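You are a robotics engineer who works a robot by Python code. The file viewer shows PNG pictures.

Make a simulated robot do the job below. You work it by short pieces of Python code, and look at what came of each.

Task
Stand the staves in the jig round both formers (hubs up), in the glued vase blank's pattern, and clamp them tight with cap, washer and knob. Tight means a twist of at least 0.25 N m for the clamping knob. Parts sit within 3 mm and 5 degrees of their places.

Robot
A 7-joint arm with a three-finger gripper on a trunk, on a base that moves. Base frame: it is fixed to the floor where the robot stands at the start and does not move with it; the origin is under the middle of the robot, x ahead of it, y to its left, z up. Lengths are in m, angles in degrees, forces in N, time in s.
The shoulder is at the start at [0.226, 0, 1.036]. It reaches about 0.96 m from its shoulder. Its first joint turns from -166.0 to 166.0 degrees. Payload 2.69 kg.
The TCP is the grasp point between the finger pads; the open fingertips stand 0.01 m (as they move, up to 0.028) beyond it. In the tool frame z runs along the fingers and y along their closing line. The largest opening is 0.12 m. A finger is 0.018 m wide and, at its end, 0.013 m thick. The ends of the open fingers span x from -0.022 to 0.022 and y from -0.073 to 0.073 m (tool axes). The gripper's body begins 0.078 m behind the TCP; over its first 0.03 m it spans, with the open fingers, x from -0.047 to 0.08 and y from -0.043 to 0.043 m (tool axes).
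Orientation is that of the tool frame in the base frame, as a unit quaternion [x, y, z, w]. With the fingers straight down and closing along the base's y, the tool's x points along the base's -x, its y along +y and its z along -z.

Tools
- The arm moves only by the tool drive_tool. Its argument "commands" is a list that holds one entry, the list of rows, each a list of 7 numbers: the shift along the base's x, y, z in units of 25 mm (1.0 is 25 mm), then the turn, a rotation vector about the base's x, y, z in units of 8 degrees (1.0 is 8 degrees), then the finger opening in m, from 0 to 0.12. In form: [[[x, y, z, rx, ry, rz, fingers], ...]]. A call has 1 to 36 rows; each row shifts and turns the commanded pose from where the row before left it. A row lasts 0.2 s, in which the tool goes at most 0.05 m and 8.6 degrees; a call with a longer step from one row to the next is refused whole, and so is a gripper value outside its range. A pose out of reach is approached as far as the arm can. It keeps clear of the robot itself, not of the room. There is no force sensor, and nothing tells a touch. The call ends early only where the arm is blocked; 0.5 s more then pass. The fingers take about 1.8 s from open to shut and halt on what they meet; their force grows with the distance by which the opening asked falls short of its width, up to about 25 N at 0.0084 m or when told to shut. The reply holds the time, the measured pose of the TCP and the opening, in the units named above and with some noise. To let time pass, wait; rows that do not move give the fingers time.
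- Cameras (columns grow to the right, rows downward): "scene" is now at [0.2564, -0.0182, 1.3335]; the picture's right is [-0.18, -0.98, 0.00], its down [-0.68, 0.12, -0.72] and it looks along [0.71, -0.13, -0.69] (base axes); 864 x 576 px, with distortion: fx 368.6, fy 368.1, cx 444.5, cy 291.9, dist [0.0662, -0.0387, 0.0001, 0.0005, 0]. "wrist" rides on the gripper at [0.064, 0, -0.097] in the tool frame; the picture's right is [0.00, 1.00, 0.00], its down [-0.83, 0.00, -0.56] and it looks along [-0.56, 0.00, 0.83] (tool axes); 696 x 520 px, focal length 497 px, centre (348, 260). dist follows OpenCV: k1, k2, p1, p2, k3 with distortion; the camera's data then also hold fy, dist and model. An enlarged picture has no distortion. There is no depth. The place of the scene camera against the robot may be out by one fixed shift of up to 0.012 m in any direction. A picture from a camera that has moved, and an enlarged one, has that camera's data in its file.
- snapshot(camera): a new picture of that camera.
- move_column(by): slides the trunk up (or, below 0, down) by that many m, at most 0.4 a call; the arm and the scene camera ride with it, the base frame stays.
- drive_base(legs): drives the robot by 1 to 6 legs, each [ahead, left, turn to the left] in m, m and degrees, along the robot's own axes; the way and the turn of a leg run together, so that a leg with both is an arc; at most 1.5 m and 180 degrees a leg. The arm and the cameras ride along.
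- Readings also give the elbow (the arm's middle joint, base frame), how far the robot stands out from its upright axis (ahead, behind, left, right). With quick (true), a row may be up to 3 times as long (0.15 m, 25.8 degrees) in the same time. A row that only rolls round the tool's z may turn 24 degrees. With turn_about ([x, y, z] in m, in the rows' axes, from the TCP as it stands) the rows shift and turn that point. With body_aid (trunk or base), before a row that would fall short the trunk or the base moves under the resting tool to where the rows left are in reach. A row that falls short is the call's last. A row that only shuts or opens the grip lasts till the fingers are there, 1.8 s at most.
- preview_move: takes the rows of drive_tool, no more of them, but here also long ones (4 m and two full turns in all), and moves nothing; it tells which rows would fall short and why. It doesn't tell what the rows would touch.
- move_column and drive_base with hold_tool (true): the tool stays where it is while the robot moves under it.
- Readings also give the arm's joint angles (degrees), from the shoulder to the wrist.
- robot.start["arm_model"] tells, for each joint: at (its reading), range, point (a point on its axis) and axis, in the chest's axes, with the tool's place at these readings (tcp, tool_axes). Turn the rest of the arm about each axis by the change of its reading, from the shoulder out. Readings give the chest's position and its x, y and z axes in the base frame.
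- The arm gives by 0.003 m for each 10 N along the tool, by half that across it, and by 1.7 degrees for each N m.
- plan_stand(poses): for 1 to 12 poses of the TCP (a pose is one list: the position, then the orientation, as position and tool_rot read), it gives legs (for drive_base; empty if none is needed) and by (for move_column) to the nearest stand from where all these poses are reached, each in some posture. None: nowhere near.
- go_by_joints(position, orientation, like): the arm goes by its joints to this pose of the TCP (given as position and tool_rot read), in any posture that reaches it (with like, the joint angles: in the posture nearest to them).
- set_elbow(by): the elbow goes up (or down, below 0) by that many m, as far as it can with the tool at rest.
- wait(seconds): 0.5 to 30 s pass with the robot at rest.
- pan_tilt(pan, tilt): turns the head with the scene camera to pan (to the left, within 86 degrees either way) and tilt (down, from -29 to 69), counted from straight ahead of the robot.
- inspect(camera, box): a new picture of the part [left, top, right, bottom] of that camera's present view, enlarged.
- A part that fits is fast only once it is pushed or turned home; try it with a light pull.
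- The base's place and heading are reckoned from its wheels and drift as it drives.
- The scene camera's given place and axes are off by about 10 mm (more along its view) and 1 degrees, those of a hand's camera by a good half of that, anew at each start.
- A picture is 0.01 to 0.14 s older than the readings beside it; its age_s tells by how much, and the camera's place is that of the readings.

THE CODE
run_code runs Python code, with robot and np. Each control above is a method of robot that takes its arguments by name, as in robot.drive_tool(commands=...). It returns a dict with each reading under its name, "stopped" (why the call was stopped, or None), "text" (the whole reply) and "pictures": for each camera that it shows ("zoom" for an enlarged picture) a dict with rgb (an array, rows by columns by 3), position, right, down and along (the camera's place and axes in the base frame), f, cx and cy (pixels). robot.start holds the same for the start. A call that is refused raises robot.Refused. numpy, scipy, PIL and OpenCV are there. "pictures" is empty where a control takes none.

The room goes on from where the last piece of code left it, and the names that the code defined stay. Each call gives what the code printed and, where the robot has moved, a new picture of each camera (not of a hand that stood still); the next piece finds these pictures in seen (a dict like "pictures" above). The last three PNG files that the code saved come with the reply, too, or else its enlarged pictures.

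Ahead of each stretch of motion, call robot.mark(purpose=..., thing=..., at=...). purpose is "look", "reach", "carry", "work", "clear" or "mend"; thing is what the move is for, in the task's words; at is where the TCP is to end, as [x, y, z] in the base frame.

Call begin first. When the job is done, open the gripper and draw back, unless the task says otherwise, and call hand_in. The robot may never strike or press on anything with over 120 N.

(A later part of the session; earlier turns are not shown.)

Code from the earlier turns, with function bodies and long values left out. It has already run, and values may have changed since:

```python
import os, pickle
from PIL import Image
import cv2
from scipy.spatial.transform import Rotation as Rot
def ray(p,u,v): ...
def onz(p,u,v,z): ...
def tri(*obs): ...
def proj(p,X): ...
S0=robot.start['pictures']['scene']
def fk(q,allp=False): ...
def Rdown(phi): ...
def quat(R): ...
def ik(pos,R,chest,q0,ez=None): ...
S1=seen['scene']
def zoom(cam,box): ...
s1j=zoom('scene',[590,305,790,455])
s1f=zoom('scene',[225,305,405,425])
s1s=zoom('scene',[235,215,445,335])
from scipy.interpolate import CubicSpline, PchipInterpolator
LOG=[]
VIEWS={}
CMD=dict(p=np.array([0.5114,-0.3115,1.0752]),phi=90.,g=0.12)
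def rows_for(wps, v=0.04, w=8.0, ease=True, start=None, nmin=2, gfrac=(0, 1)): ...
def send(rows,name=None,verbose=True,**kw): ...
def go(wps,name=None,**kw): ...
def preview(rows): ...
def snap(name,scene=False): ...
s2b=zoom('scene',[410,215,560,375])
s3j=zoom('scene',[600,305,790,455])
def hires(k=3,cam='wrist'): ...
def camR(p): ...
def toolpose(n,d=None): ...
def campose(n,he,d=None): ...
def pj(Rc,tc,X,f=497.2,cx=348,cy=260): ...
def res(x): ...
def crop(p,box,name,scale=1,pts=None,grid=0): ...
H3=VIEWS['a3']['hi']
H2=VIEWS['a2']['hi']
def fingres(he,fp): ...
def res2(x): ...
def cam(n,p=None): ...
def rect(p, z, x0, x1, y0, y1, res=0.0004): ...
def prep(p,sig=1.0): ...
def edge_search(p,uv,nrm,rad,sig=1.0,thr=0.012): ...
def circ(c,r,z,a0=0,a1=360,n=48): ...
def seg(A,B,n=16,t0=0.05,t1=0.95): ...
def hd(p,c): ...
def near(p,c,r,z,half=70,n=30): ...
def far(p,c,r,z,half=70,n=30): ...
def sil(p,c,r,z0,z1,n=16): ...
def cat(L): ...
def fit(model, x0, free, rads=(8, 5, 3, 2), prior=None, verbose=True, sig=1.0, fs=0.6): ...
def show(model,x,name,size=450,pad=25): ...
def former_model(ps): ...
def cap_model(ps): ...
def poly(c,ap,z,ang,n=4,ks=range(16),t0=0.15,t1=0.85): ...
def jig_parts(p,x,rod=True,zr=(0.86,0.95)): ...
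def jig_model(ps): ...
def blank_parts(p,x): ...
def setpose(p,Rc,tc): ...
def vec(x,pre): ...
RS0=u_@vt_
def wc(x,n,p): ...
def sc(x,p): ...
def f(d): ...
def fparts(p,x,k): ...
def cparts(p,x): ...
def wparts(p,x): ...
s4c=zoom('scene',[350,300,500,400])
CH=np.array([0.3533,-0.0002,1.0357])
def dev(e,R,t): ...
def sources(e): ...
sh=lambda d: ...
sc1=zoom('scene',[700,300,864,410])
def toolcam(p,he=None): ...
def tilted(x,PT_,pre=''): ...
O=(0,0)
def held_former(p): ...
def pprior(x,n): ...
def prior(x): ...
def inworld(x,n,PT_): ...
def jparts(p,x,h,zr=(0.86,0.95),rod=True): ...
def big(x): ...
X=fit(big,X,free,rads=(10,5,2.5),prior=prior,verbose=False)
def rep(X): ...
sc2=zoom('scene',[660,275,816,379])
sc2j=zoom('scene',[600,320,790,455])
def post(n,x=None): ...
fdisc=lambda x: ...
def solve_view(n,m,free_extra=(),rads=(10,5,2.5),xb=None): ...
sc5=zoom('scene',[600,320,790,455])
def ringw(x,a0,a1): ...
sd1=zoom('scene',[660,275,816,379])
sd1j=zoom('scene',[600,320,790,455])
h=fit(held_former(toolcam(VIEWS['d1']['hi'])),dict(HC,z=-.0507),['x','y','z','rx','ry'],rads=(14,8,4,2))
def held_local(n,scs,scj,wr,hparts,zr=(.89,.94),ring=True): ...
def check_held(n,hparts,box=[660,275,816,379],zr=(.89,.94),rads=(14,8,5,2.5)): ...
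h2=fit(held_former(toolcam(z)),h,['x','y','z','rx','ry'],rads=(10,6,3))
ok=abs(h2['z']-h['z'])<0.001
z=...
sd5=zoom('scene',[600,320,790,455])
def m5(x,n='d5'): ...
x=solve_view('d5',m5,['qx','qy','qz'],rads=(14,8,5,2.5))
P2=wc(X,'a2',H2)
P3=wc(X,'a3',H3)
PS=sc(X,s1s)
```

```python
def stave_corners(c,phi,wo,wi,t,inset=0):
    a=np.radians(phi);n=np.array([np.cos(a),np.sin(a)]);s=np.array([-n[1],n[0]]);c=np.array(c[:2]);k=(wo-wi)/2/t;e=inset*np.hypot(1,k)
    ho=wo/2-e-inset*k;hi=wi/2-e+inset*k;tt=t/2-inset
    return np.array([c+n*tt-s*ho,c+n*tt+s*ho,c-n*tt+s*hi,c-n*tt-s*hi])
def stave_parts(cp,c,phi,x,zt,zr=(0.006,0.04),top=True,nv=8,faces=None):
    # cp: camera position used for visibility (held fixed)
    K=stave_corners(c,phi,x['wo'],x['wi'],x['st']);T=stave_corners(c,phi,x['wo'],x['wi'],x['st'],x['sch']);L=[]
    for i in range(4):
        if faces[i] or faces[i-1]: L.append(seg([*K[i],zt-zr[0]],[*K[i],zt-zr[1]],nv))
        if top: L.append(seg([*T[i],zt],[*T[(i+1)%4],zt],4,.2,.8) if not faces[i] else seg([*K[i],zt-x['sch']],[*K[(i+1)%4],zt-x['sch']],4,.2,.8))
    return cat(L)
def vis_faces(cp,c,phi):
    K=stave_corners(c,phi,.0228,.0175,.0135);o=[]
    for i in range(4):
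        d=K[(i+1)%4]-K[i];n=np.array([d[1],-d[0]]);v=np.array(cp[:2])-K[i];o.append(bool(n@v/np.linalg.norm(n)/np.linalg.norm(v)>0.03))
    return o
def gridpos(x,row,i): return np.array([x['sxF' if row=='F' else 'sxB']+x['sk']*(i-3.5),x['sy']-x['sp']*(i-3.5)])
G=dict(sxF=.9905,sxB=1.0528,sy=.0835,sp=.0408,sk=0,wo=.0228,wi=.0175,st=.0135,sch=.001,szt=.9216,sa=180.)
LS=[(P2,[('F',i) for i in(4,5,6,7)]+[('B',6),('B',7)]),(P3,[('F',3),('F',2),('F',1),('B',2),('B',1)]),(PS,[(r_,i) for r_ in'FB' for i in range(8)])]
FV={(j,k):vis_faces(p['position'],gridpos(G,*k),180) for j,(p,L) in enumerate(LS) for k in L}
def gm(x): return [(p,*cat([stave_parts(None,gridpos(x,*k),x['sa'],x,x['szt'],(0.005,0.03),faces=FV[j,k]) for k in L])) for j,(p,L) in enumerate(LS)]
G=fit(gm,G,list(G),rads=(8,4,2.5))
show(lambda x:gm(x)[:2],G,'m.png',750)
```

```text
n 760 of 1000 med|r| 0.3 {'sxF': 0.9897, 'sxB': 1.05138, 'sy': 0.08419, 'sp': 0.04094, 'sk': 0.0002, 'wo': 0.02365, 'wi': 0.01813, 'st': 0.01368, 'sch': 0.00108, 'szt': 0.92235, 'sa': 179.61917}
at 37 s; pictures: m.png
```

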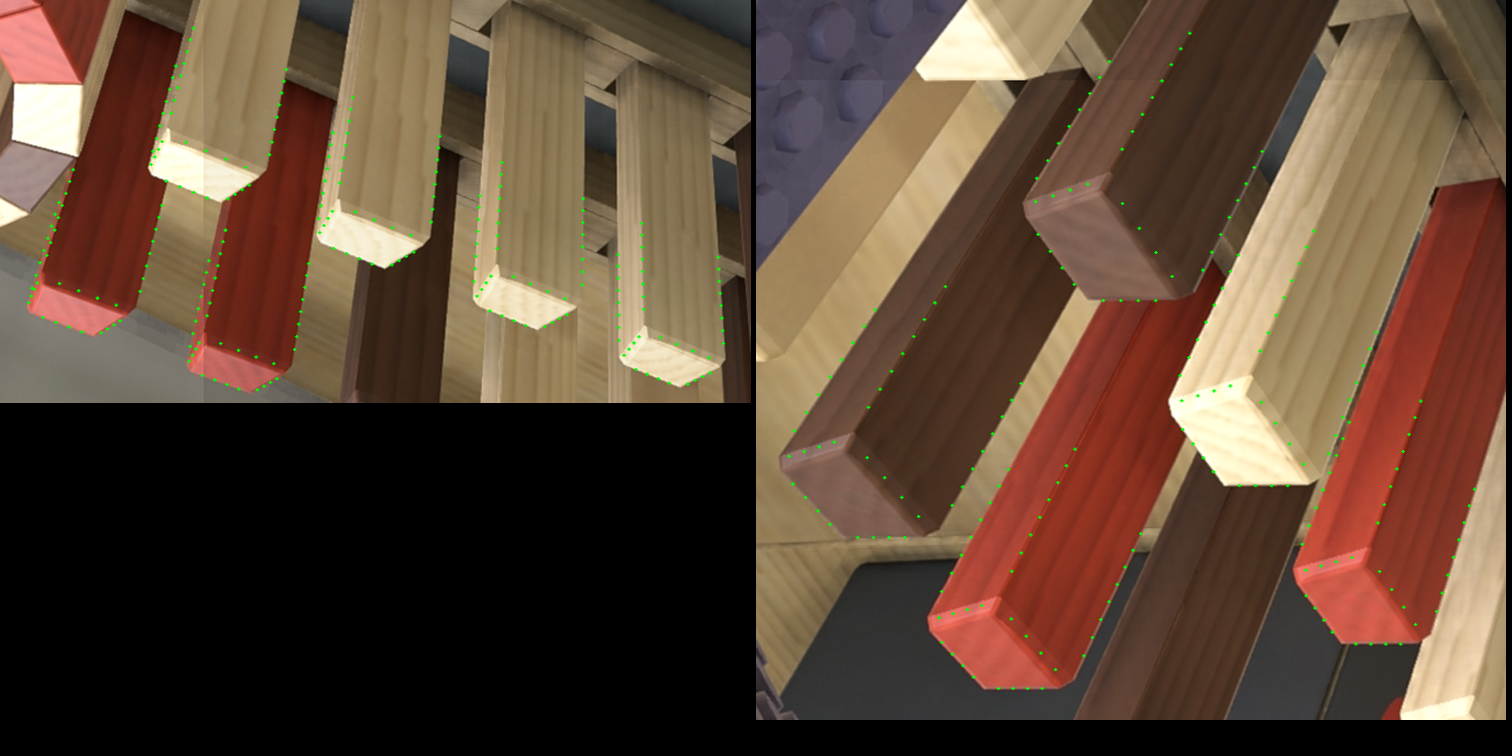

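```python
print('sill',tri((S0,289,139),(S1,275,184)),'egg',tri((S0,199,122),(S1,160,171)),'box',tri((S0,259,173),(S1,238,223)),tri((S0,240,193),(S1,213,252)))
print('sill edge',[onz(S1,u,v,tri((S0,289,139),(S1,275,184))[0][2]) for u,v in [(275,184),(440,180),(860,173)]])
JX,JY,JA=X['jx'],X['jy'],X['ja'];RS=0.0534
def slot(k,dr=0): a=np.radians(JA+22.5*k);return np.array([JX+(RS+dr)*np.cos(a),JY+(RS+dr)*np.sin(a)])
def longrows(wps):
    P=np.array([[*CMD['p'],CMD['phi'],CMD['g']]]+[list(a) for a in wps],float);d=np.diff(P,axis=0)
    return [[*(d[i,:3]/.025),0,0,d[i,3]/8,P[i+1,4]] for i in range(len(d))]
for k,ph in[(0,JA),(0,JA+360),(1,JA+22.5),(15,JA+337.5)]:
    print(k,ph);preview(longrows([(JX,JY,1.03,90,.03),(.9,-.1,1.04,140,.03),(.99,-.06,1.0,180,.03),(.99,-.06,.935,180,.03),(.99,-.06,1.04,180,.03),(.88,-.25,1.05,(180+ph)/2,.03),(*slot(k),1.04,ph,.03),(*slot(k),.938,ph,.03)]))
for k,ph in[(0,JA),(0,JA+360)]:
  for ez in(1.0,1.08,1.15,1.2,1.24):
    q0=np.array(LOG[-1]['r']['joint angles']);q0[6]+=90-ph;q,e=ik(np.array([*slot(k),.938]),Rdown(ph),CH,q0,ez);print(ez,q.round(0),round(e,2))
```

```text
sill (array([1.2141, 0.188 , 0.9787]), [0.0003, 0.0003]) egg (array([1.1602, 0.3443, 1.0431]), [0.0009, 0.0009]) box (array([1.2011, 0.2789, 0.9065]), [0.0005, 0.0005]) (array([1.1161, 0.3082, 0.9003]), [0.0003, 0.0003])
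sill edge [array([1.2138, 0.1876, 0.9787]), array([ 1.1762, -0.1361,  0.9787]), array([ 1.0446, -0.9854,  0.9787])]
0 -7.843035064942063
would fall short: row 7, 8 (row 7: joint 6, 7 at its end (1 is at the shoulder); short by 0.015 m and 8.0 degrees; another posture of the arm reaches the last pose; with body_aid the robot looks for a place from which the rows are in reach)
0 352.15696493505794
every row is in reach
1 14.656964935057937
every row is in reach
15 329.65696493505794
every row is in reach
1.0 [  9.  86.  65.  93.  93. 115. 178.] 0.01
1.08 [  5.  96.  75.  93.  83. 104. 178.] 0.0
1.15 [  3. 108.  87.  93.  72.  92. 181.] 0.0
1.2 [  3. 118.  96.  93.  62.  83. 185.] 0.0
1.24 [  5. 124. 103.  93.  56.  78. 188.] 0.0
1.0 [   9.   86.   65.   93.   93.  115. -182.] 0.01
1.08 [   5.   96.   75.   93.   83.  104. -182.] 0.0
1.15 [   3.  108.   87.   93.   72.   92. -179.] 0.0
1.2 [   3.  118.   96.   93.   62.   83. -175.] 0.0
1.24 [   5.  124.  103.   93.   56.   78. -172.] 0.0
at 37 s; pictures: scene, wrist
```

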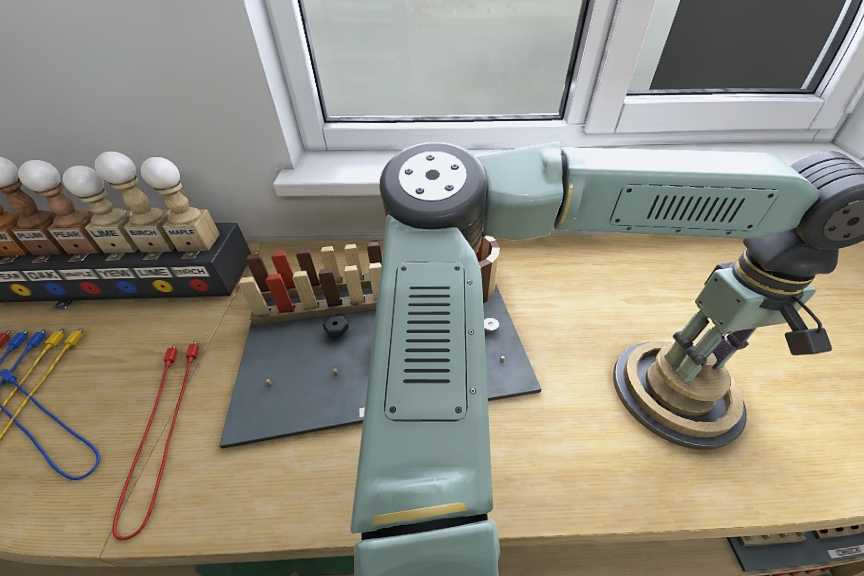

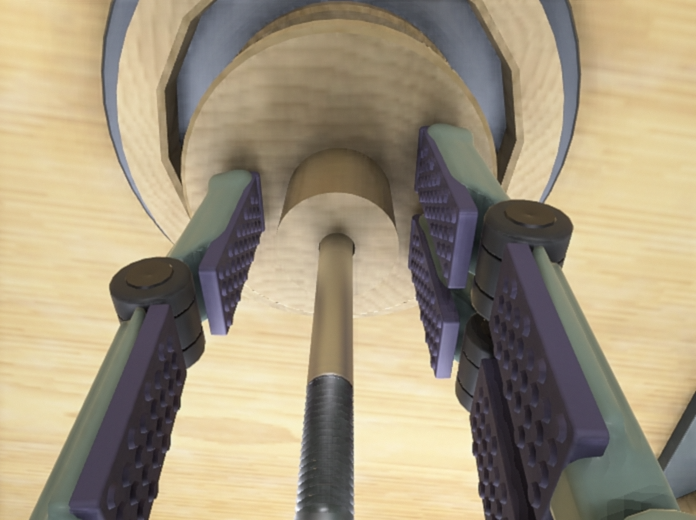

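```python
def plan(wps,start=None,f0=0.3,VM=0.045,WM=8.3):
    # wps: (x,y,z,phi,grip,speed factor at that point)
    s0=start or CMD
    P=np.array([[*s0['p'],s0['phi'],s0['g'],f0]]+[list(a) for a in wps],float)
    met=lambda D:np.maximum(np.linalg.norm(np.diff(D[:,:3],axis=0),axis=1)/VM,np.abs(np.diff(D[:,3]))/WM)+1e-9
    t=np.r_[0,np.cumsum(met(P))];f=PchipInterpolator(t,P,axis=0)
    tt=np.linspace(0,t[-1],3000);D=f(tt);ds=met(D);v=np.interp(tt,t,P[:,5])
    for i in range(1,len(v)): v[i]=min(v[i],np.sqrt(v[i-1]**2+2*0.35*ds[i-1]))
    for i in range(len(v)-2,-1,-1): v[i]=min(v[i],np.sqrt(v[i+1]**2+2*0.25*ds[i]))
    c=np.r_[0,np.cumsum(ds/((v[1:]+v[:-1])/2))];n=max(1,int(np.ceil(c[-1])))
    Q=f(np.interp(np.linspace(0,c[-1],n+1),c,tt));Q[-1]=P[-1];Q[0]=P[0];dQ=np.diff(Q,axis=0)
    return [[*(dQ[i,:3]/0.025),0.,0.,dQ[i,3]/8.,float(np.clip(Q[i+1,4],0,0.12))] for i in range(n)]
def boxpts(x,y,z,n=(3,3,6)): return np.array(np.meshgrid(np.linspace(*x,n[0]),np.linspace(*y,n[1]),np.linspace(*z,n[2]))).reshape(3,-1).T
RACK={(r_,i) for r_ in'FB' for i in range(8)};PLACED=[]
def clear(rows,held=False,skip=None,start=None,zmin=0):
    s0=start or CMD;p=s0['p'].copy();ph=s0['phi'];best={}
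    for j,r_ in enumerate(rows):
        for u in range(3):
            p=p+np.array(r_[:3])*.025/3;ph+=r_[5]*8/3;w=max(r_[6],0.0137)
            if p[2]<zmin: continue
            g=[boxpts((-.009,.009),(-w/2-.013,-w/2),(-.01,.028)),boxpts((-.011,.011),(-max(w/2+.02,.035),-w/2),(-.078,-.01)),boxpts((-.022,.022),(w/2,w/2+.013),(-.01,.028),(7,3,6)),boxpts((-.024,.024),(w/2,max(w/2+.02,.035)),(-.078,-.01),(7,3,6)),boxpts((-.047,.08),(-.043,.043),(-.079,-.078),(14,10,1))]
            if held:g.append(boxpts((-.0118,.0118),(-.007,.007),(.0115,.1065),(3,2,12)))
            Pw=np.vstack(g)@Rdown(ph).T+p
            def cyl(c,r0,r1,zt):
                rr=np.hypot(Pw[:,0]-c[0],Pw[:,1]-c[1]);dr=np.maximum(np.maximum(rr-r1,r0-rr),0);return np.hypot(dr,np.maximum(Pw[:,2]-zt,0)).min()
            def stv(c,a,zt):
                a=np.radians(a);d=Pw[:,:2]-c;n=np.array([np.cos(a),np.sin(a)]);u_=d@n;v_=d@[-n[1],n[0]]
                return np.sqrt(np.maximum(abs(u_)-.0069,0)**2+np.maximum((abs(v_)-.0104-.2*np.clip(u_,-.0069,.0069))*.98,0)**2+np.maximum(Pw[:,2]-zt,0)**2).min()
            o=dict(rod=cyl((JX,JY),0,.004,.981),blank=cyl((X['bx'],X['by']),0,.061,.9216),cap=cyl((X['cx'],X['cy']),0,.072,.867),former=cyl((JX,JY),0,.0455,.884),hub=cyl((JX,JY),0,.015,.912))
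            o['rack']=min([stv(gridpos(G,*k),180,.9223) for k in RACK if k!=skip] or [9]);o['ring']=min([stv(slot(k),JA+22.5*k,.9265) for k in PLACED] or [9])
            for k,v in o.items():
                if k not in best or v<best[k][0]:best[k]=(round(float(v)*1000,1),j) if k not in best or v*1000<best[k][0] else best[k]
                elif v*1000<best[k][0]:best[k]=(round(float(v)*1000,1),j)
    return best
ZG=0.9333
def pickpos(k): return gridpos(G,*k)-[0,0.0005]
s=pickpos(('F',7))
rows=plan([(0.7293,-0.4089,1.0,90,.042,1),(0.745,-0.385,1.03,96,.042,1),(0.88,-0.19,1.025,145,.03,1),(s[0]-.012,s[1]-.012,.99,178,.026,1),(*s,.962,180,.026,.5),(*s,ZG,180,.026,.15)])
print(len(rows),clear(rows,skip=('F',7),zmin=0.93))
robot.mark(purpose='reach',thing='light stave 1',at=[*map(float,s),ZG])
r=send(rows,'p0');snap('p0');VIEWS['p0']['hi']=hires()
Image.fromarray(cv2.resize(VIEWS['p0']['hi']['rgb'],None,fx=.5,fy=.5,interpolation=cv2.INTER_AREA)).save('v.png')
```

```text
18 {'rod': (11.2, 3), 'blank': (9.7, 17), 'cap': (50.4, 17), 'former': (18.5, 0), 'hub': (5.1, 1), 'rack': (9.5, 16), 'ring': (9000.0, 0)}
p0 t 41.3 cmd [ 0.9904 -0.0596  0.9333] 180.0 err mm [-1.6  2.9  1.4] rot [ 0.16  0.16 -0.32] fk [-0.8  4.1  1.1] w 0.0264 q [-41.0, 105.7, 85.7, 90.7, 74.2, 94.0, 39.2] stop None
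at 41 s; pictures: scene, wrist, v.png
```

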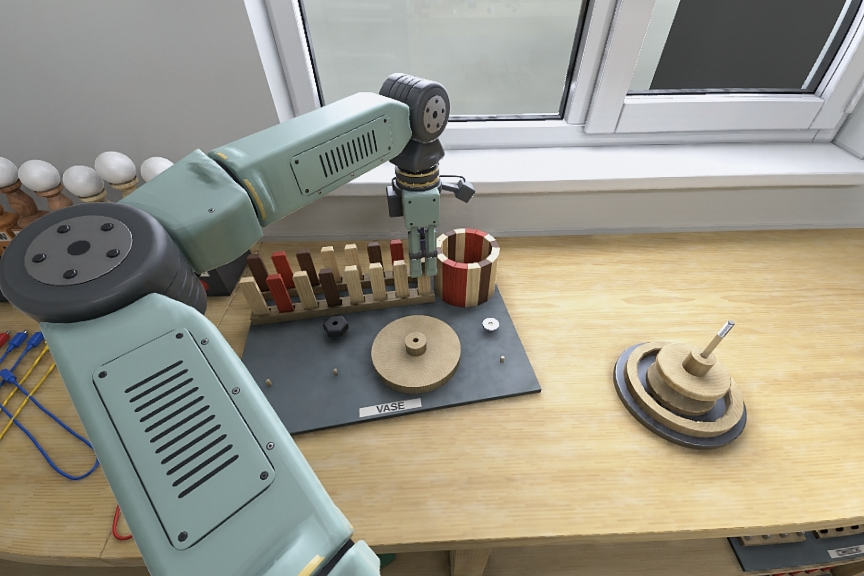

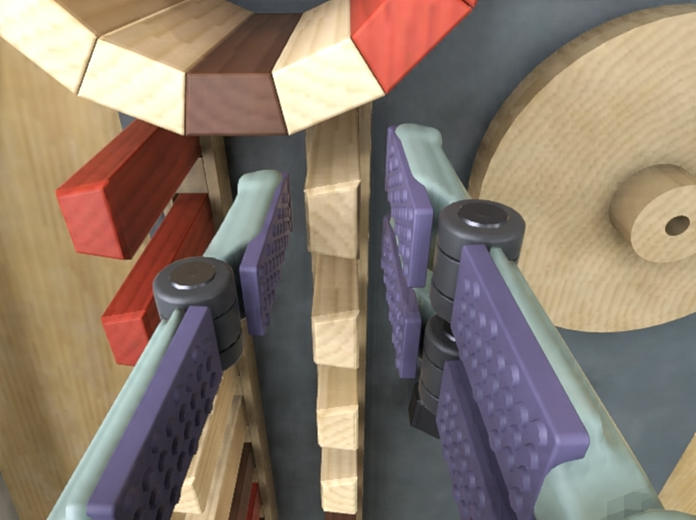

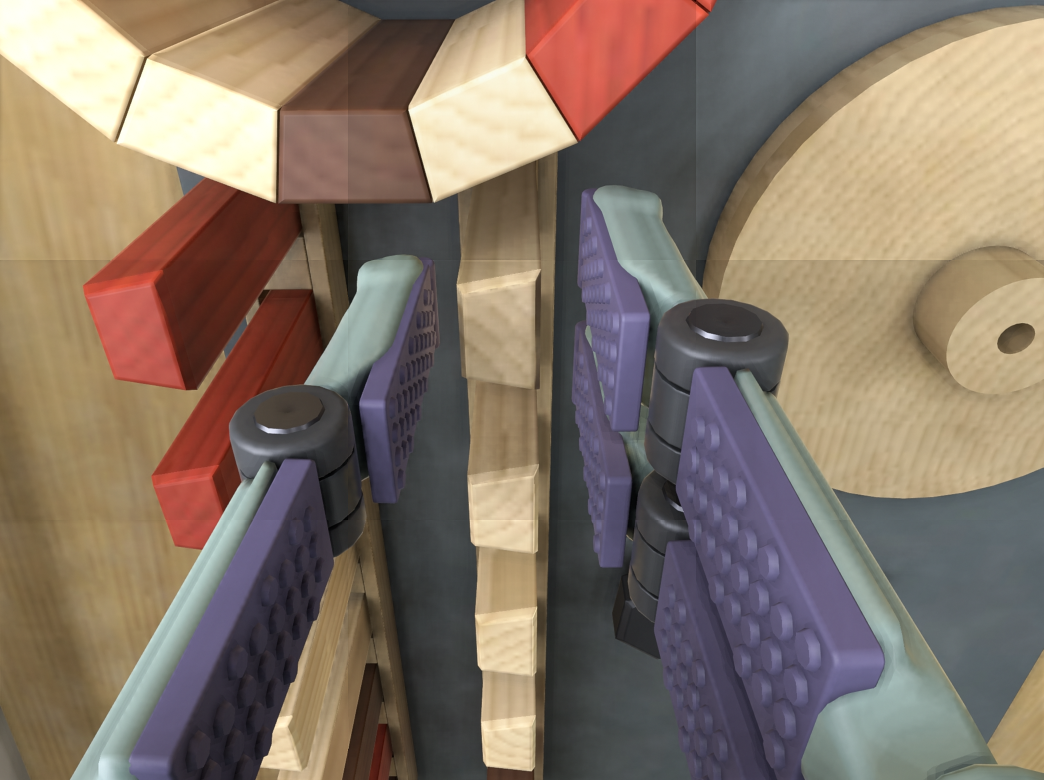

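```python
X.update({k:G[k] for k in G if k[0]!='_'})
n='p0';d=post(n);X.update({n+'_%d'%i:d[i] for i in range(6)})
p0=wc(X,n,VIEWS[n]['hi']);KS=[('F',7),('F',6),('F',5),('F',4),('B',7)]
FV0={k:vis_faces(p0['position'],gridpos(G,*k),180) for k in KS};print(FV0)
def mp(x):
    p=wc(x,n,VIEWS[n]['hi']);c=(x['bx'],x['by'])
    L=[poly(c,x['bo'],x['bz'],x['ba'],ks=range(2,7),n=8),poly(c,x['bi'],x['bz'],x['ba'],ks=range(3,7),n=8),circ((x['cx'],x['cy']),x['frb'],x['czt'],n=20),circ((x['cx'],x['cy']),x['crd'],x['cz1'],-80,-30,12),circ((x['cx'],x['cy']),x['crd'],x['cz1'],60,100,12)]
    return [(p,*cat(L))]
x=solve_view(n,mp,rads=(24,12,6,3));print(x['_med'],x['_in'],sh(vec(x,n+'_')),sh(d))
X.update({n+'_%d'%i:x[n+'_%d'%i] for i in range(6)});p0=wc(X,n,VIEWS[n]['hi']);res_={}
for k in KS:
    g=gridpos(G,*k);m=lambda y:[(p0,*stave_parts(None,(y['x'],y['y']),y['a'],y,y['szt'],(.003,.022),faces=FV0[k]))]
    y=fit(m,dict(G,x=g[0],y=g[1],a=180.),['x','y','a']+(['szt','wo','st'] if k==('B',7) else []),rads=(14,8,4,2.5));print(k,(np.array([y['x'],y['y']])-g)*1000);res_[k]=m(y)[0]
show(lambda _:[res_[k] for k in KS]+mp(x),None,'m.png',400)
```

```text
{('F', 7): [False, True, False, False], ('F', 6): [False, True, False, False], ('F', 5): [False, True, False, False], ('F', 4): [False, True, False, False], ('B', 7): [True, True, False, False]}
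0.6319021916964751 0.3793103448275862 [-0.29  1.77  1.48  0.11  0.21 -0.12] [-1.11  1.92  1.1   0.09  0.08 -0.18]
n 16 of 32 med|r| 0.45 {'x': 0.99114, 'y': -0.05993, 'a': 178.53844}
('F', 7) [ 0.7461 -0.8381]
n 21 of 32 med|r| 0.34 {'x': 0.9909, 'y': -0.01915, 'a': 179.75472}
('F', 6) [ 0.7051 -0.9978]
n 16 of 32 med|r| 0.33 {'x': 0.99124, 'y': 0.02171, 'a': 176.75796}
('F', 5) [ 1.2417 -1.0782]
n 17 of 32 med|r| 0.34 {'x': 0.99072, 'y': 0.06218, 'a': 179.31273}
('F', 4) [ 0.9192 -1.5485]
n 28 of 40 med|r| 0.12 {'x': 1.05489, 'y': -0.05727, 'a': 180.27052, 'szt': 0.91858, 'wo': 0.02554, 'st': 0.01498}
('B', 7) [2.8203 1.8257]
at 41 s; pictures: m.png
```

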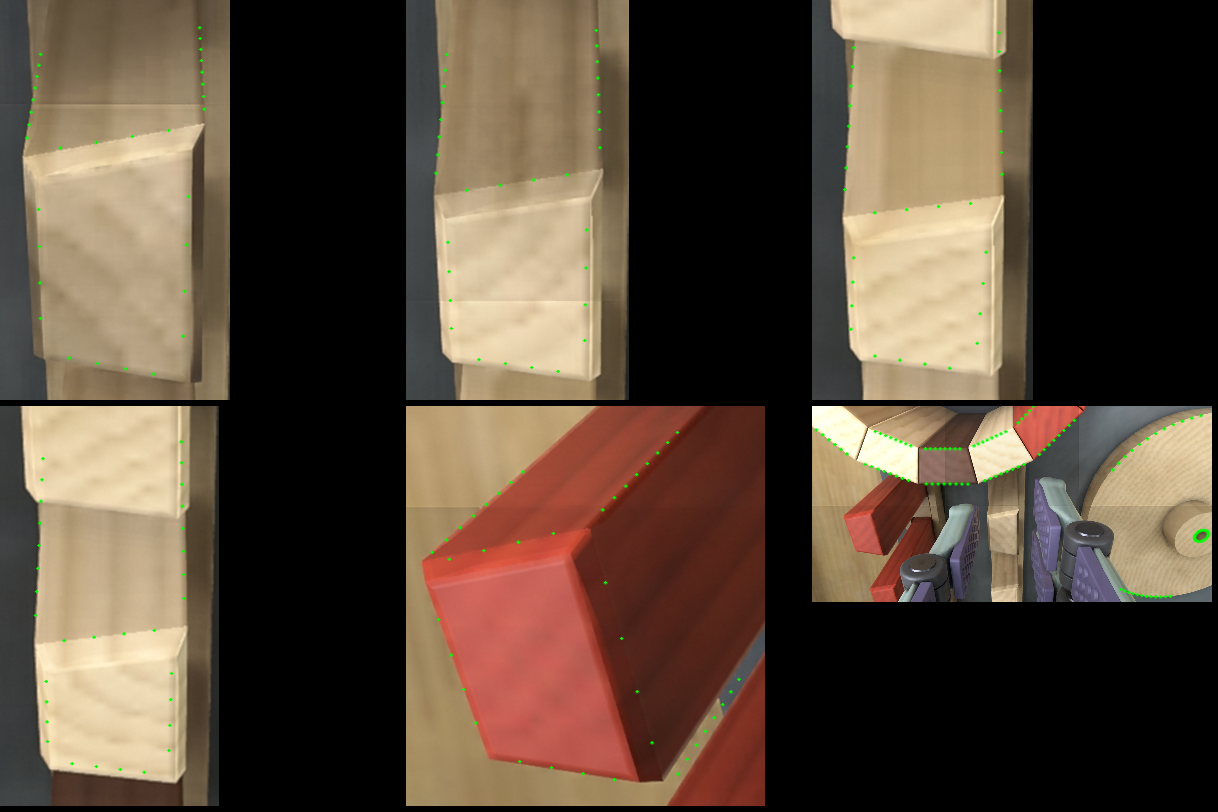

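```python
r=send([[0.0005/.025,-0.001/.025,-0.0005/.025,0,0,0,0.021],[0,0,0,0,0,0,0.004]],'p0g');snap('p0g')
zs=zoom('wrist',[232,90,448,290]);VIEWS['p0g']['z']=zs
for l,d in zip(('read','pic','fk'),sources(VIEWS['p0g'])):print('  ',l,sh(d))
print(sh(post('p0g')))
```

```text
p0g t 42.2 cmd [ 0.9909 -0.0606  0.9328] 180.0 err mm [-0.5  1.2  2.2] rot [ 0.16  0.16 -0.32] fk [0.1 3.9 1.4] w 0.014 q [-40.7, 105.7, 85.8, 90.4, 74.3, 94.0, 39.2] stop None
   read [-0.49  1.19  2.2   0.16  0.16 -0.32]
   pic [-1.22  0.63  1.49  0.08  0.11 -0.14]
   fk [ 0.52  4.55  1.6   0.09 -0.    0.1 ]
[-0.38  1.29  1.41  0.11  0.07 -0.16]
at 42 s; pictures: scene, wrist, 230_zoom.png
```

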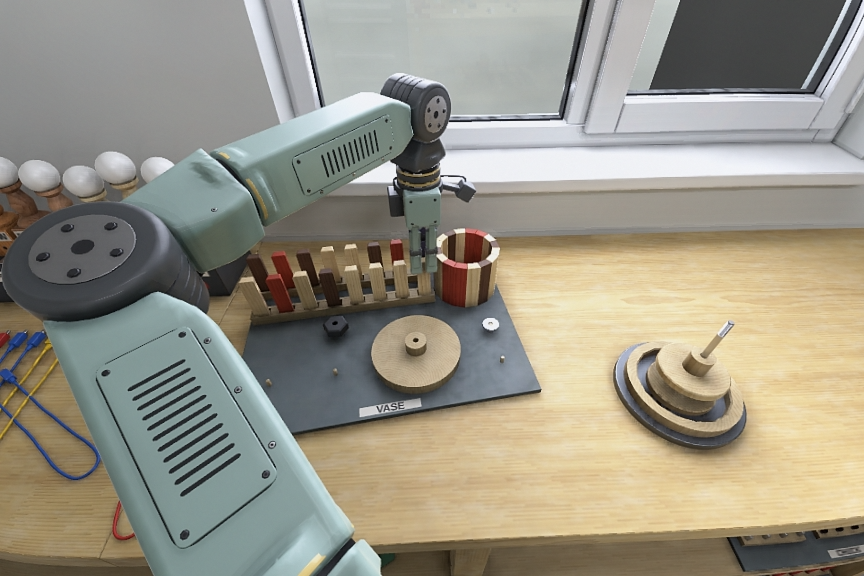

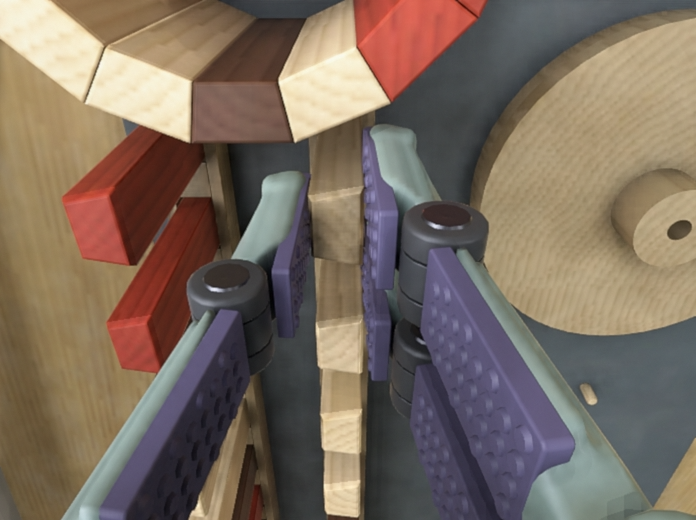

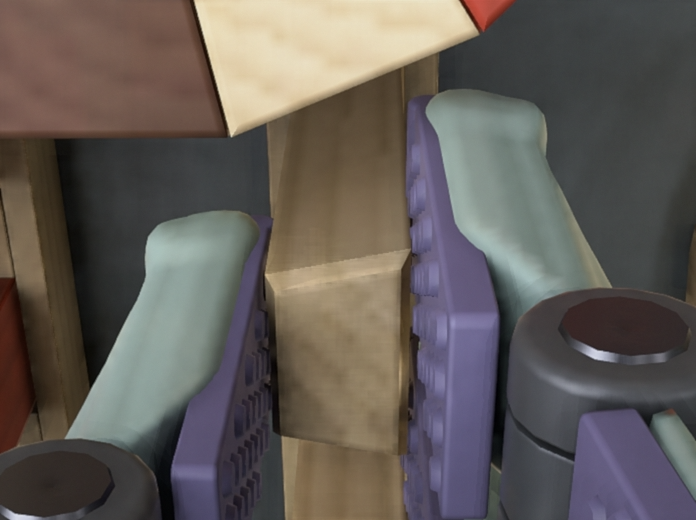

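```python
RO=np.array([0.0,0.0007]);ZH=0.9595
def carry_wps(k,ph,g=0.004,dr_end=0.001):
    p=CMD['p'];e=slot(k,dr_end)-RO;a=np.radians(JA+22.5*k);nrm=np.array([np.cos(a),np.sin(a)]);dph=ph-180
    top=slot(k,0.014)-RO;S=p[:2]
    # route: straight, bent round the rod if needed
    d=top-S;L=np.linalg.norm(d);u=d/L;J=np.array([JX,JY]);t=(J-S)@u;side=np.array([-u[1],u[0]]);off=(top-J)@side
    mids=[]
    if t<L and abs(off)<0.045:
        sg=1 if off>=0 else -1;mids=[(t/L,J+side*sg*0.047)]
    w=[(*S,p[2]+0.03,180,g,.7),(*(S+u*0.004),1.025,180+0.06*dph,g,1),(*(S+u*0.05),1.048,180+0.2*dph,g,1)]
    if mids:
        f,m=mids[0];w+=[(*(S+(m-S)*0.6),1.05,180+0.55*dph,g,1),(*m,1.048,180+0.84*dph,g,1)]
    else: w+=[(*(top-u*0.05),1.048,180+0.84*dph,g,1)]
    w+=[(*top,1.028,180+0.97*dph,g,1),(*(slot(k,0.007)-RO),0.99,ph,g,.6),(*e,ZH,ph,g,.15)]
    return w
RACK.discard(('F',7))
rows=plan(carry_wps(0,JA+360));print(len(rows),clear(rows,True));preview(rows)
robot.mark(purpose='carry',thing='light stave 1',at=[*map(float,slot(0)),0.9377])
r=send(rows,'h0');snap('h0',True);VIEWS['h0']['hi']=hires();VIEWS['h0']['sj']=zoom('scene',[600,290,810,455])
Image.fromarray(cv2.resize(VIEWS['h0']['hi']['rgb'],None,fx=.5,fy=.5,interpolation=cv2.INTER_AREA)).save('v.png');Image.fromarray(VIEWS['h0']['sj']['rgb']).save('s.png')
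```

```text
26 {'rod': (15.5, 25), 'blank': (5.7, 0), 'cap': (53.4, 1), 'former': (2.0, 25), 'hub': (27.7, 25), 'rack': (8.6, 0), 'ring': (9000.0, 0)}
every row is in reach
h0 t 47.9 cmd [ 0.7832 -0.4161  0.9595] 352.2 err mm [-0.7  1.9 -0.3] rot [-0.01 -0.16 -0.18] fk [ 0.8  3.2 -0.4] w 0.014 q [3.7, 122.9, 98.8, 91.6, 57.1, 81.8, -172.3] stop None
at 48 s; pictures: scene, wrist, v.png, s.png
```

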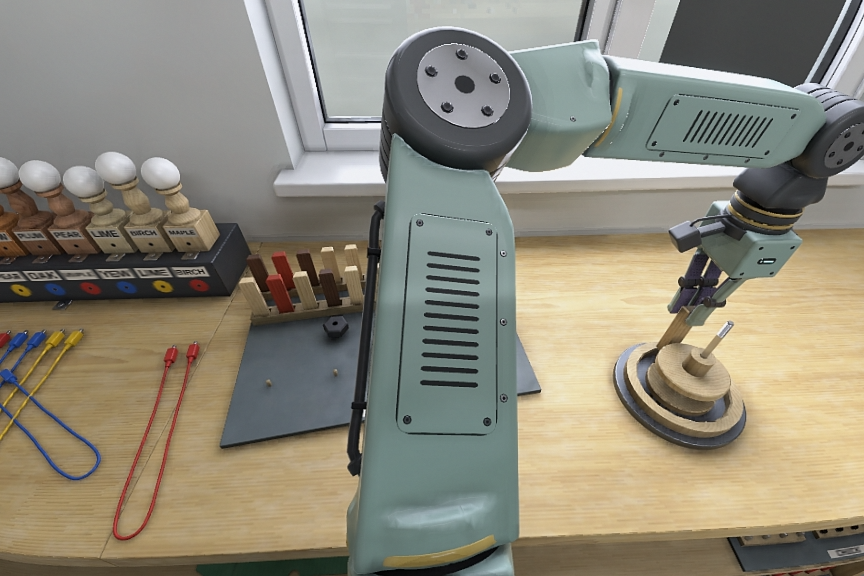

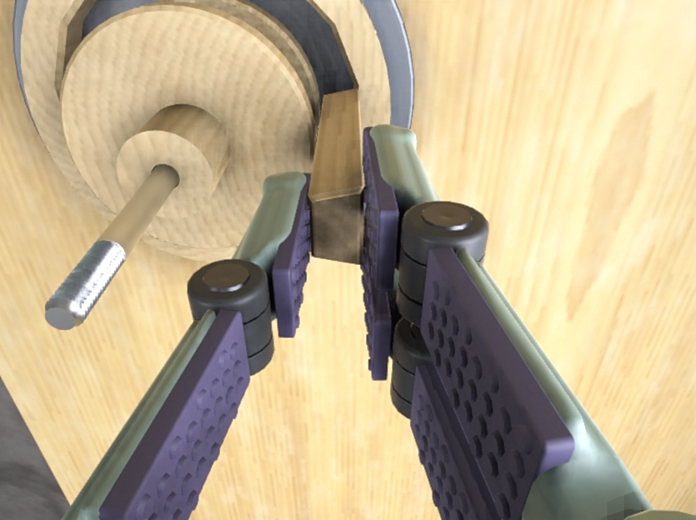

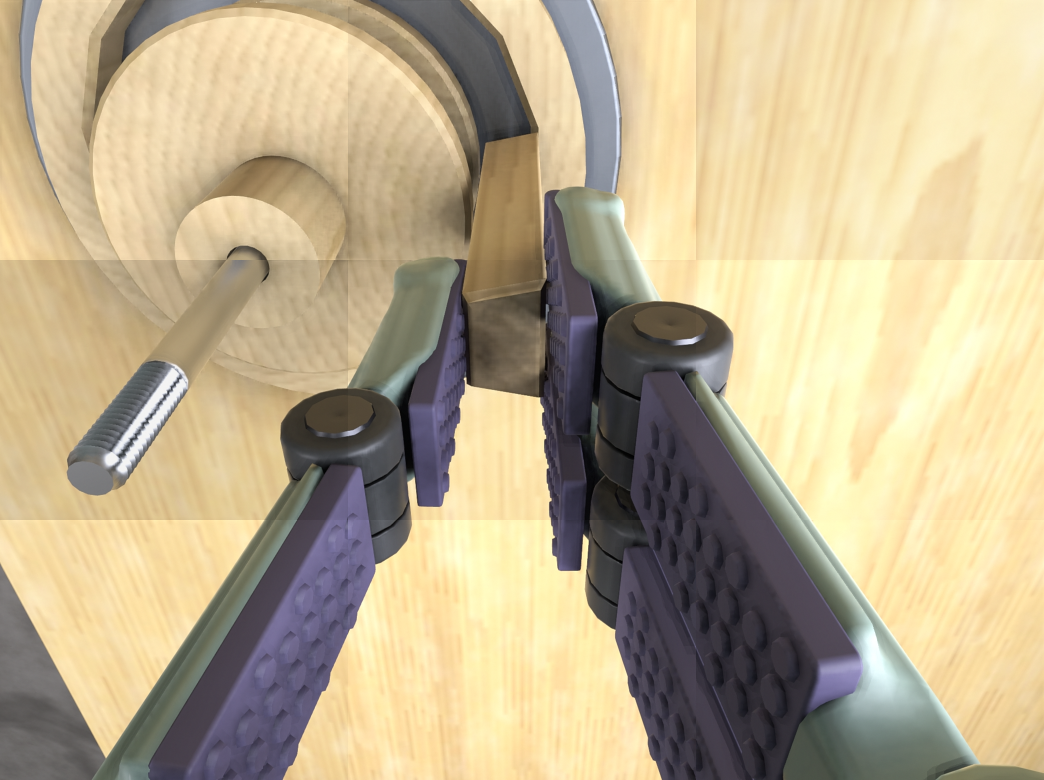

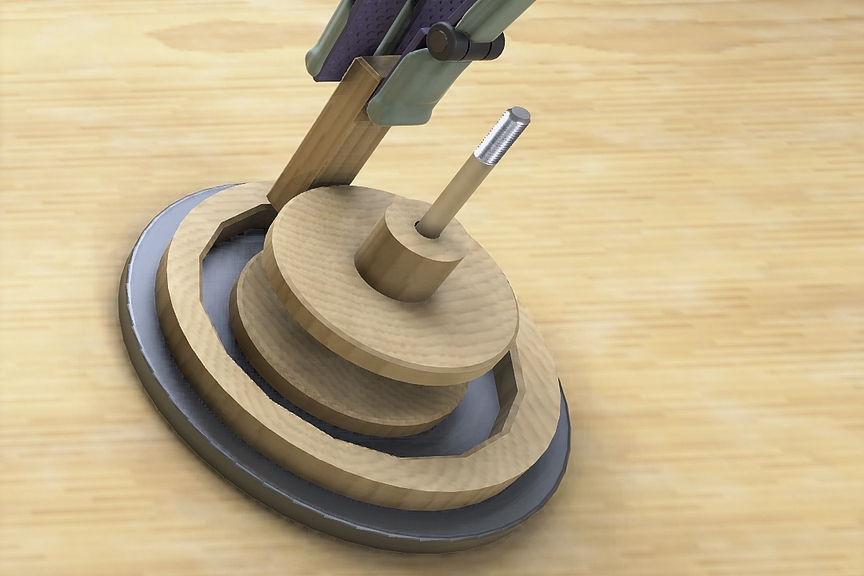

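```python
X.update(qx=.7294,qy=-.4078,qz=.9118,sh=.0025,sH=.0945,sch=.0011)
def stave3(x,edges,nv=14,vr=(.004,.088)):
    K=stave_corners(O,90,x['wo'],x['wi'],x['st']);T=stave_corners(O,90,x['wo'],x['wi'],x['st'],x['sch']);L=[]
    for e in edges:
        t,i=e[0],int(e[1]);j=(i+1)%4
        if t=='V':L.append(seg([*K[i],-vr[0]],[*K[i],-vr[1]],nv,0,1))
        if t=='v':L.append(seg([*K[i],-.02],[*K[i],-.05],6,0,1))
        if t=='K':L.append(seg([*K[i],-x['sh']],[*K[j],-x['sh']],8,.15,.85))
        if t=='T':L.append(seg([*T[i],0],[*T[j],0],8,.15,.85))
        if t=='B':L.append(seg([*K[i],-x['sH']+x['sh']],[*K[j],-x['sH']+x['sh']],8,.2,.8))
    return cat(L)
WE=['V1','V2','K1','T3','B1']
def jigw(x,p,k,placed=()):
    c=(x['jx'],x['jy']);q=(x['qx'],x['qy']);a=x['ja']+22.5*k
    L=[circ(c,x['rtr'],x['rtz'],n=16),sil(p,c,x['jrr'],.925,.955,10),circ(q,x['frh'],x['qz'],a+10,a+170,20),circ(q,x['frd']-x['fch'],x['qz']-.0288,a+25,a+170,30),
       circ(c,x['jro'],x['jz'],a+5,a+40,12),poly(c,x['jap2'],x['jz2'],x['ja'],ks=[k+1,k+2],n=6),circ(c,x['pr'],x['pz'],a+5,a+40,10)]
    return cat(L)
n='h0';HI=VIEWS[n]['hi']
X.update(hx=0,hy=.0002,hz=-.012,hrx=0,hry=0)
tp=toolcam(HI);mh=lambda x:[(tp,*tilted(x,stave3(x,WE),'h'))]
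y=fit(mh,X,['hx','hy','hz','hrx','hry'],rads=(16,8,4,2.5),prior=lambda x:[(x['hz']+.012)/.001])
X.update({k:y[k] for k in['hx','hy','hz','hrx','hry']})
def m(x):
    p=wc(x,n,HI);ps=sc(x,VIEWS[n]['sj']);c=(x['jx'],x['jy'])
    return [(p,*cat([jigw(x,p,0),inworld(x,n,tilted(x,stave3(x,WE),'h'))])),(ps,*cat([circ(c,x['jro'],x['jz'],42,202,40),circ(c,x['rtr'],x['rtz'],n=16),sil(ps,c,x['jrr'],.925,.955,10),circ((x['qx'],x['qy']),x['frd']-x['fch'],x['qz']-.0288,40,300,40),inworld(x,n,tilted(x,stave3(x,['V1','v2','K1','T0'],vr=(.01,.085)),'h'))]))]
x=solve_view(n,m,['hx','hy','hz','hrx','hry','st','sh','sH','wo','wi','qx','qy'],rads=(16,8,4,2.5));print(x['_med'],x['_in'],sh(vec(x,n+'_')),sh(post(n)),sh(vec(x,'sc')-vec(X,'sc')),{k:round(x[k],5) for k in['hx','hy','hz','hrx','hry','st','sh','sH','wo','wi','qx','qy']})
show(m,x,'m.png',850)
```

```text
n 51 of 52 med|r| 0.13 {'hx': 0.00085, 'hy': -0.00042, 'hz': -0.01364, 'hrx': 0.00214, 'hry': 0.01166}
0.17681668603255124 0.6234567901234568 [-0.21  0.75 -1.01 -0.   -0.15 -0.2 ] [ 0.17  1.32 -0.96  0.03 -0.12 -0.2 ] [ 0.03  0.39  1.12 -0.   -0.01  0.01] {'hx': np.float64(-0.00194), 'hy': np.float64(4e-05), 'hz': np.float64(-0.01038), 'hrx': np.float64(-0.00231), 'hry': np.float64(-0.01363), 'st': np.float64(0.01331), 'sh': np.float64(-0.00142), 'sH': np.float64(0.08966), 'wo': np.float64(0.02461), 'wi': np.float64(0.01936), 'qx': np.float64(0.72857), 'qy': np.float64(-0.40833)}
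at 48 s; pictures: m.png
```

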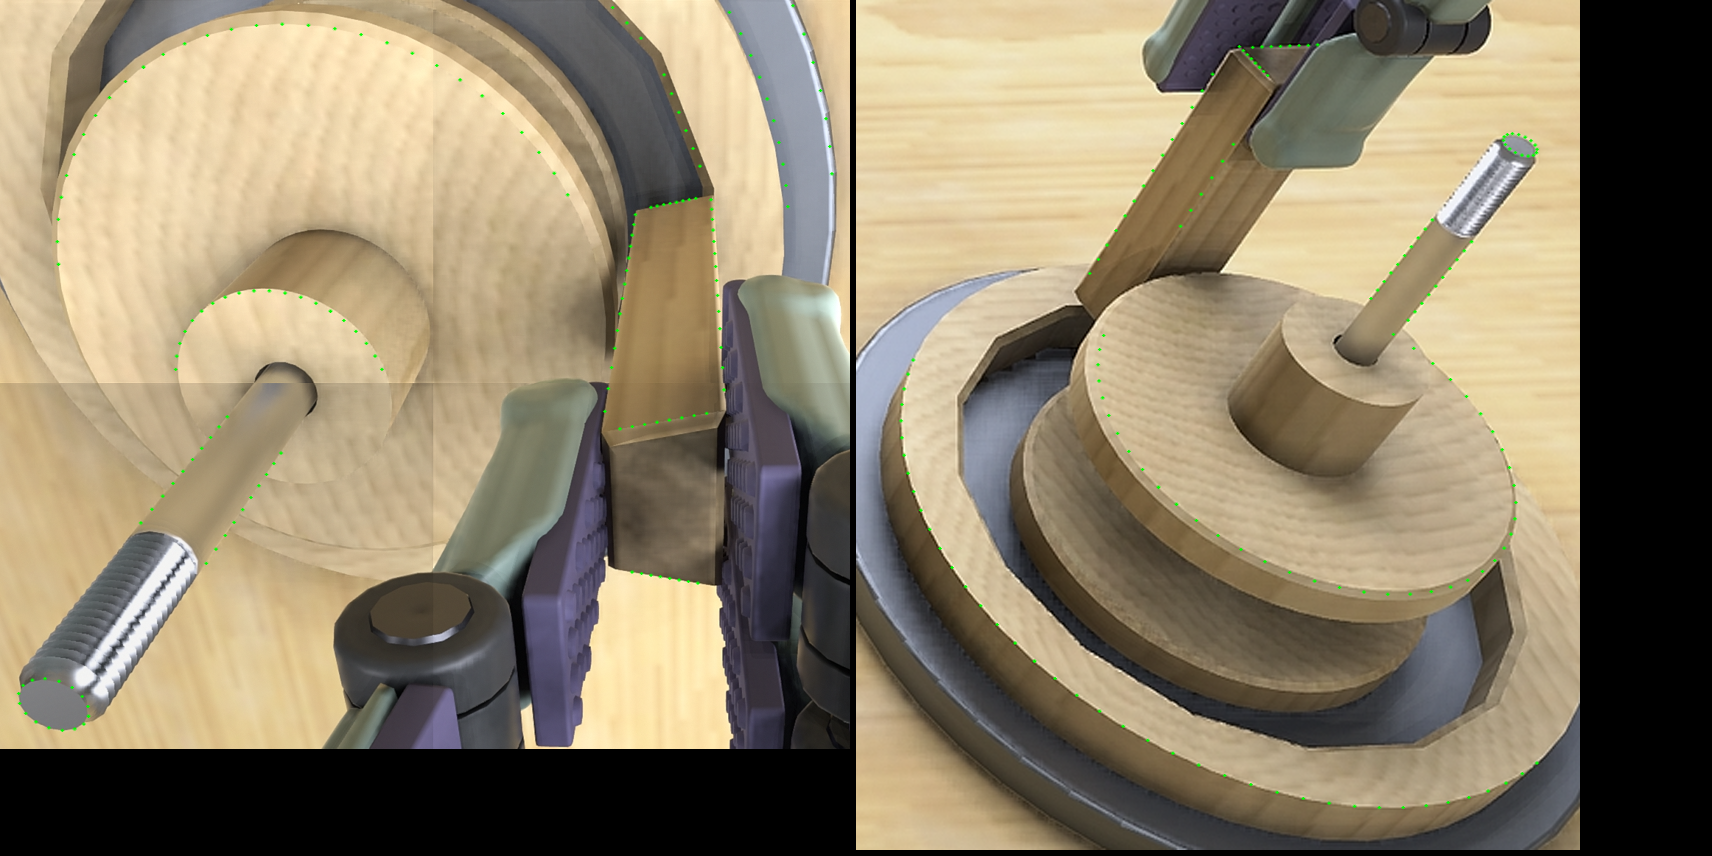

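```python
print(VIEWS['h0']['sj']['position'],VIEWS['h0']['sj']['along'],VIEWS['h0']['r']['trunk travel left (down, up)'],sd5['position'],s1j['position'])
def ms(x,pic=None):
    ps=sc(x,pic or VIEWS[n]['sj']);c=(x['jx'],x['jy'])
    return [(ps,*cat([circ(c,x['jro'],x['jz'],42,202,40),circ(c,x['rtr'],x['rtz'],n=16),sil(ps,c,x['jrr'],.925,.955,10),poly(c,x['jap2'],x['jz2'],x['ja'],ks=[1,2,9,10,11])]))]
s0=vec(X,'sc');xs=fit(ms,X,['sc%d'%i for i in range(6)],rads=(8,4,2.5),prior=lambda y:(vec(y,'sc')-s0)/np.array([.001]*3+[.0005]*3)*.6,verbose=False);print(xs['_med'],xs['_in'],sh(vec(xs,'sc')-s0))
def mq(x):
    ps=sc(x,VIEWS[n]['sj']);q=(x['qx'],x['qy']);return [(ps,*cat([circ(q,x['frh'],x['qz'],40,260,30),circ(q,x['frd']-x['fch'],x['qz']-x['qd'],50,200,40),circ(q,x['frd'],x['qz']-.04,55,190,40),circ(q,x['frh'],x['qz']-x['qd'],60,190,16)]))]
xq=fit(mq,dict(xs,qd=.028),['qx','qy','qz','qd'],rads=(8,4,2.5))
def mw(x):
    p=wc(x,n,HI);c=(x['jx'],x['jy']);a=x['ja'];k=0
    return [(p,*cat([circ(c,x['rtr'],x['rtz'],n=16),sil(p,c,x['jrr'],.925,.955,10),circ(c,x['jro'],x['jz'],a+15,a+50,16),poly(c,x['jap2'],x['jz2'],x['ja'],ks=[k+1,k+2,k+6,k+7],n=6),circ((x['qx'],x['qy']),x['frh'],x['qz'],a+10,a+170,20)]))]
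xw=solve_view(n,mw,rads=(16,8,4,2.5),xb=xq);print(xw['_med'],xw['_in'],sh(vec(xw,n+'_')))
show(lambda _:ms(xs)+mq(xq)+mw(xw),None,'m.png',640)
```

```text
[ 0.4836 -0.0187  1.3339] [ 0.7125 -0.1303 -0.6894] [-0.613, 0.0] [ 0.4836 -0.0188  1.3332] [ 0.4833 -0.0188  1.3335]
0.1190272189274795 0.9583333333333334 [-0.    0.55  1.64  0.01 -0.01  0.  ]
n 111 of 126 med|r| 0.34 {'qx': 0.73157, 'qy': -0.41167, 'qz': 0.90758, 'qd': 0.02881}
0.35687637621778007 0.40625 [ 0.52  1.34 -0.25 -0.03 -0.23 -0.2 ]
at 48 s; pictures: m.png
```

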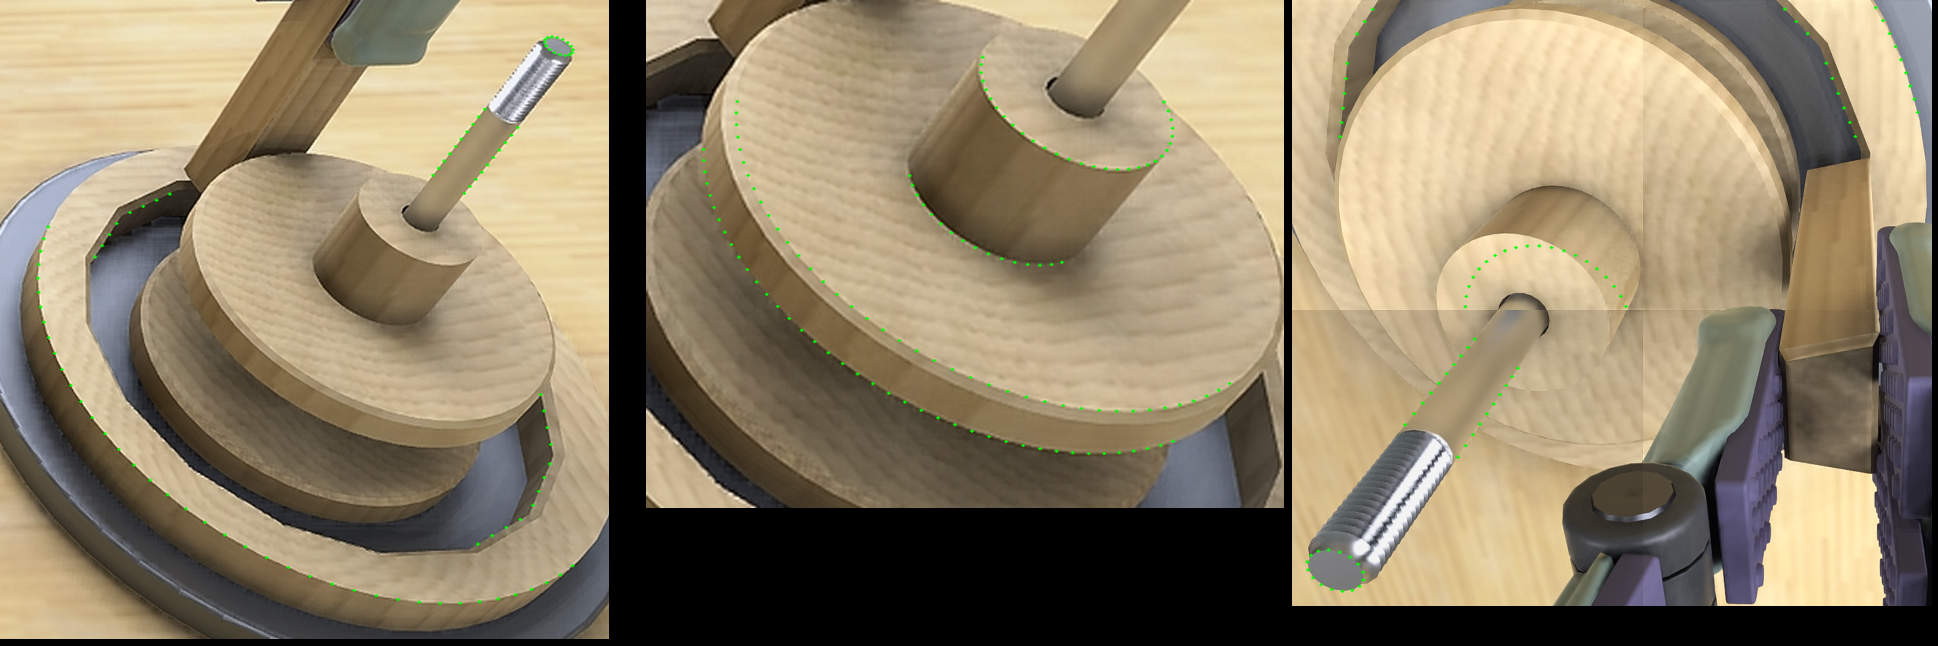

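```python
def sc(x,p): d=vec(x,'sc');return setpose(p,Rot.from_rotvec(d[3:]).as_matrix()@RS0,np.array([0.4836,-0.0188,p['position'][2]])+d[:3])
for nm,p_ in dict(s1j=s1j,s1f=s1f,s2b=s2b,s4c=s4c,sc1=sc1,sc2=sc2,sc5=sc5,sd1=sd1,sd5=sd5).items():print(nm,p_['position'])
X['sc2']-=0.0005
def ms(x,pic):
    ps=sc(x,pic);c=(x['jx'],x['jy'])
    return [(ps,*cat([circ(c,x['jro'],x['jz'],42,202,40),poly(c,x['jap2'],x['jz2'],x['ja'],ks=[1,2,9,10,11])]))]
s0=vec(X,'sc')
for nm,p_ in dict(s1j=s1j,s3j=s3j,sc2j=sc2j,sc5=sc5,sd1j=sd1j,sd5=sd5,h0=VIEWS['h0']['sj']).items():
    xs=fit(lambda x:ms(x,p_),X,['sc0','sc1','sc2'],rads=(8,4,2.5),prior=lambda y:(vec(y,'sc')-s0)/np.array([.001]*3+[.0005]*3)*.6,verbose=False);print(nm,p_['position'][2],round(xs['_med'],2),round(xs['_in'],2),sh(vec(xs,'sc')-s0))
xq=fit(mq,dict(xs,qd=.0288,qz=.9117,qx=.7294,qy=-.4078),['qx','qy'],rads=(14,8,4,2.5))
show(mq,xq,'m.png',800)
```

```text
s1j [ 0.4833 -0.0188  1.3335]
s1f [ 0.4833 -0.0188  1.3335]
s2b [ 0.4836 -0.0189  1.3328]
s4c [ 0.4837 -0.0187  1.3333]
sc1 [ 0.4836 -0.0188  1.3328]
sc2 [ 0.4836 -0.0188  1.3328]
sc5 [ 0.4837 -0.0187  1.3328]
sd1 [ 0.4836 -0.0185  1.3332]
sd5 [ 0.4836 -0.0188  1.3332]
s1j 1.3335 0.09 1.0 [-0.21  0.33  0.07  0.    0.    0.  ]
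s3j 1.3321 0.09 0.98 [0.27 0.4  0.17 0.   0.   0.  ]
sc2j 1.3328 0.1 1.0 [0.27 0.35 0.16 0.   0.   0.  ]
sc5 1.3328 0.09 0.95 [0.26 0.45 0.23 0.   0.   0.  ]
sd1j 1.3332 0.08 0.97 [0.26 0.51 0.32 0.   0.   0.  ]
sd5 1.3332 0.08 0.93 [0.26 0.37 0.22 0.   0.   0.  ]
h0 1.3339 0.08 0.98 [0.25 0.36 0.26 0.   0.   0.  ]
n 107 of 126 med|r| 0.33 {'qx': 0.72962, 'qy': -0.40813}
at 48 s; pictures: m.png
```

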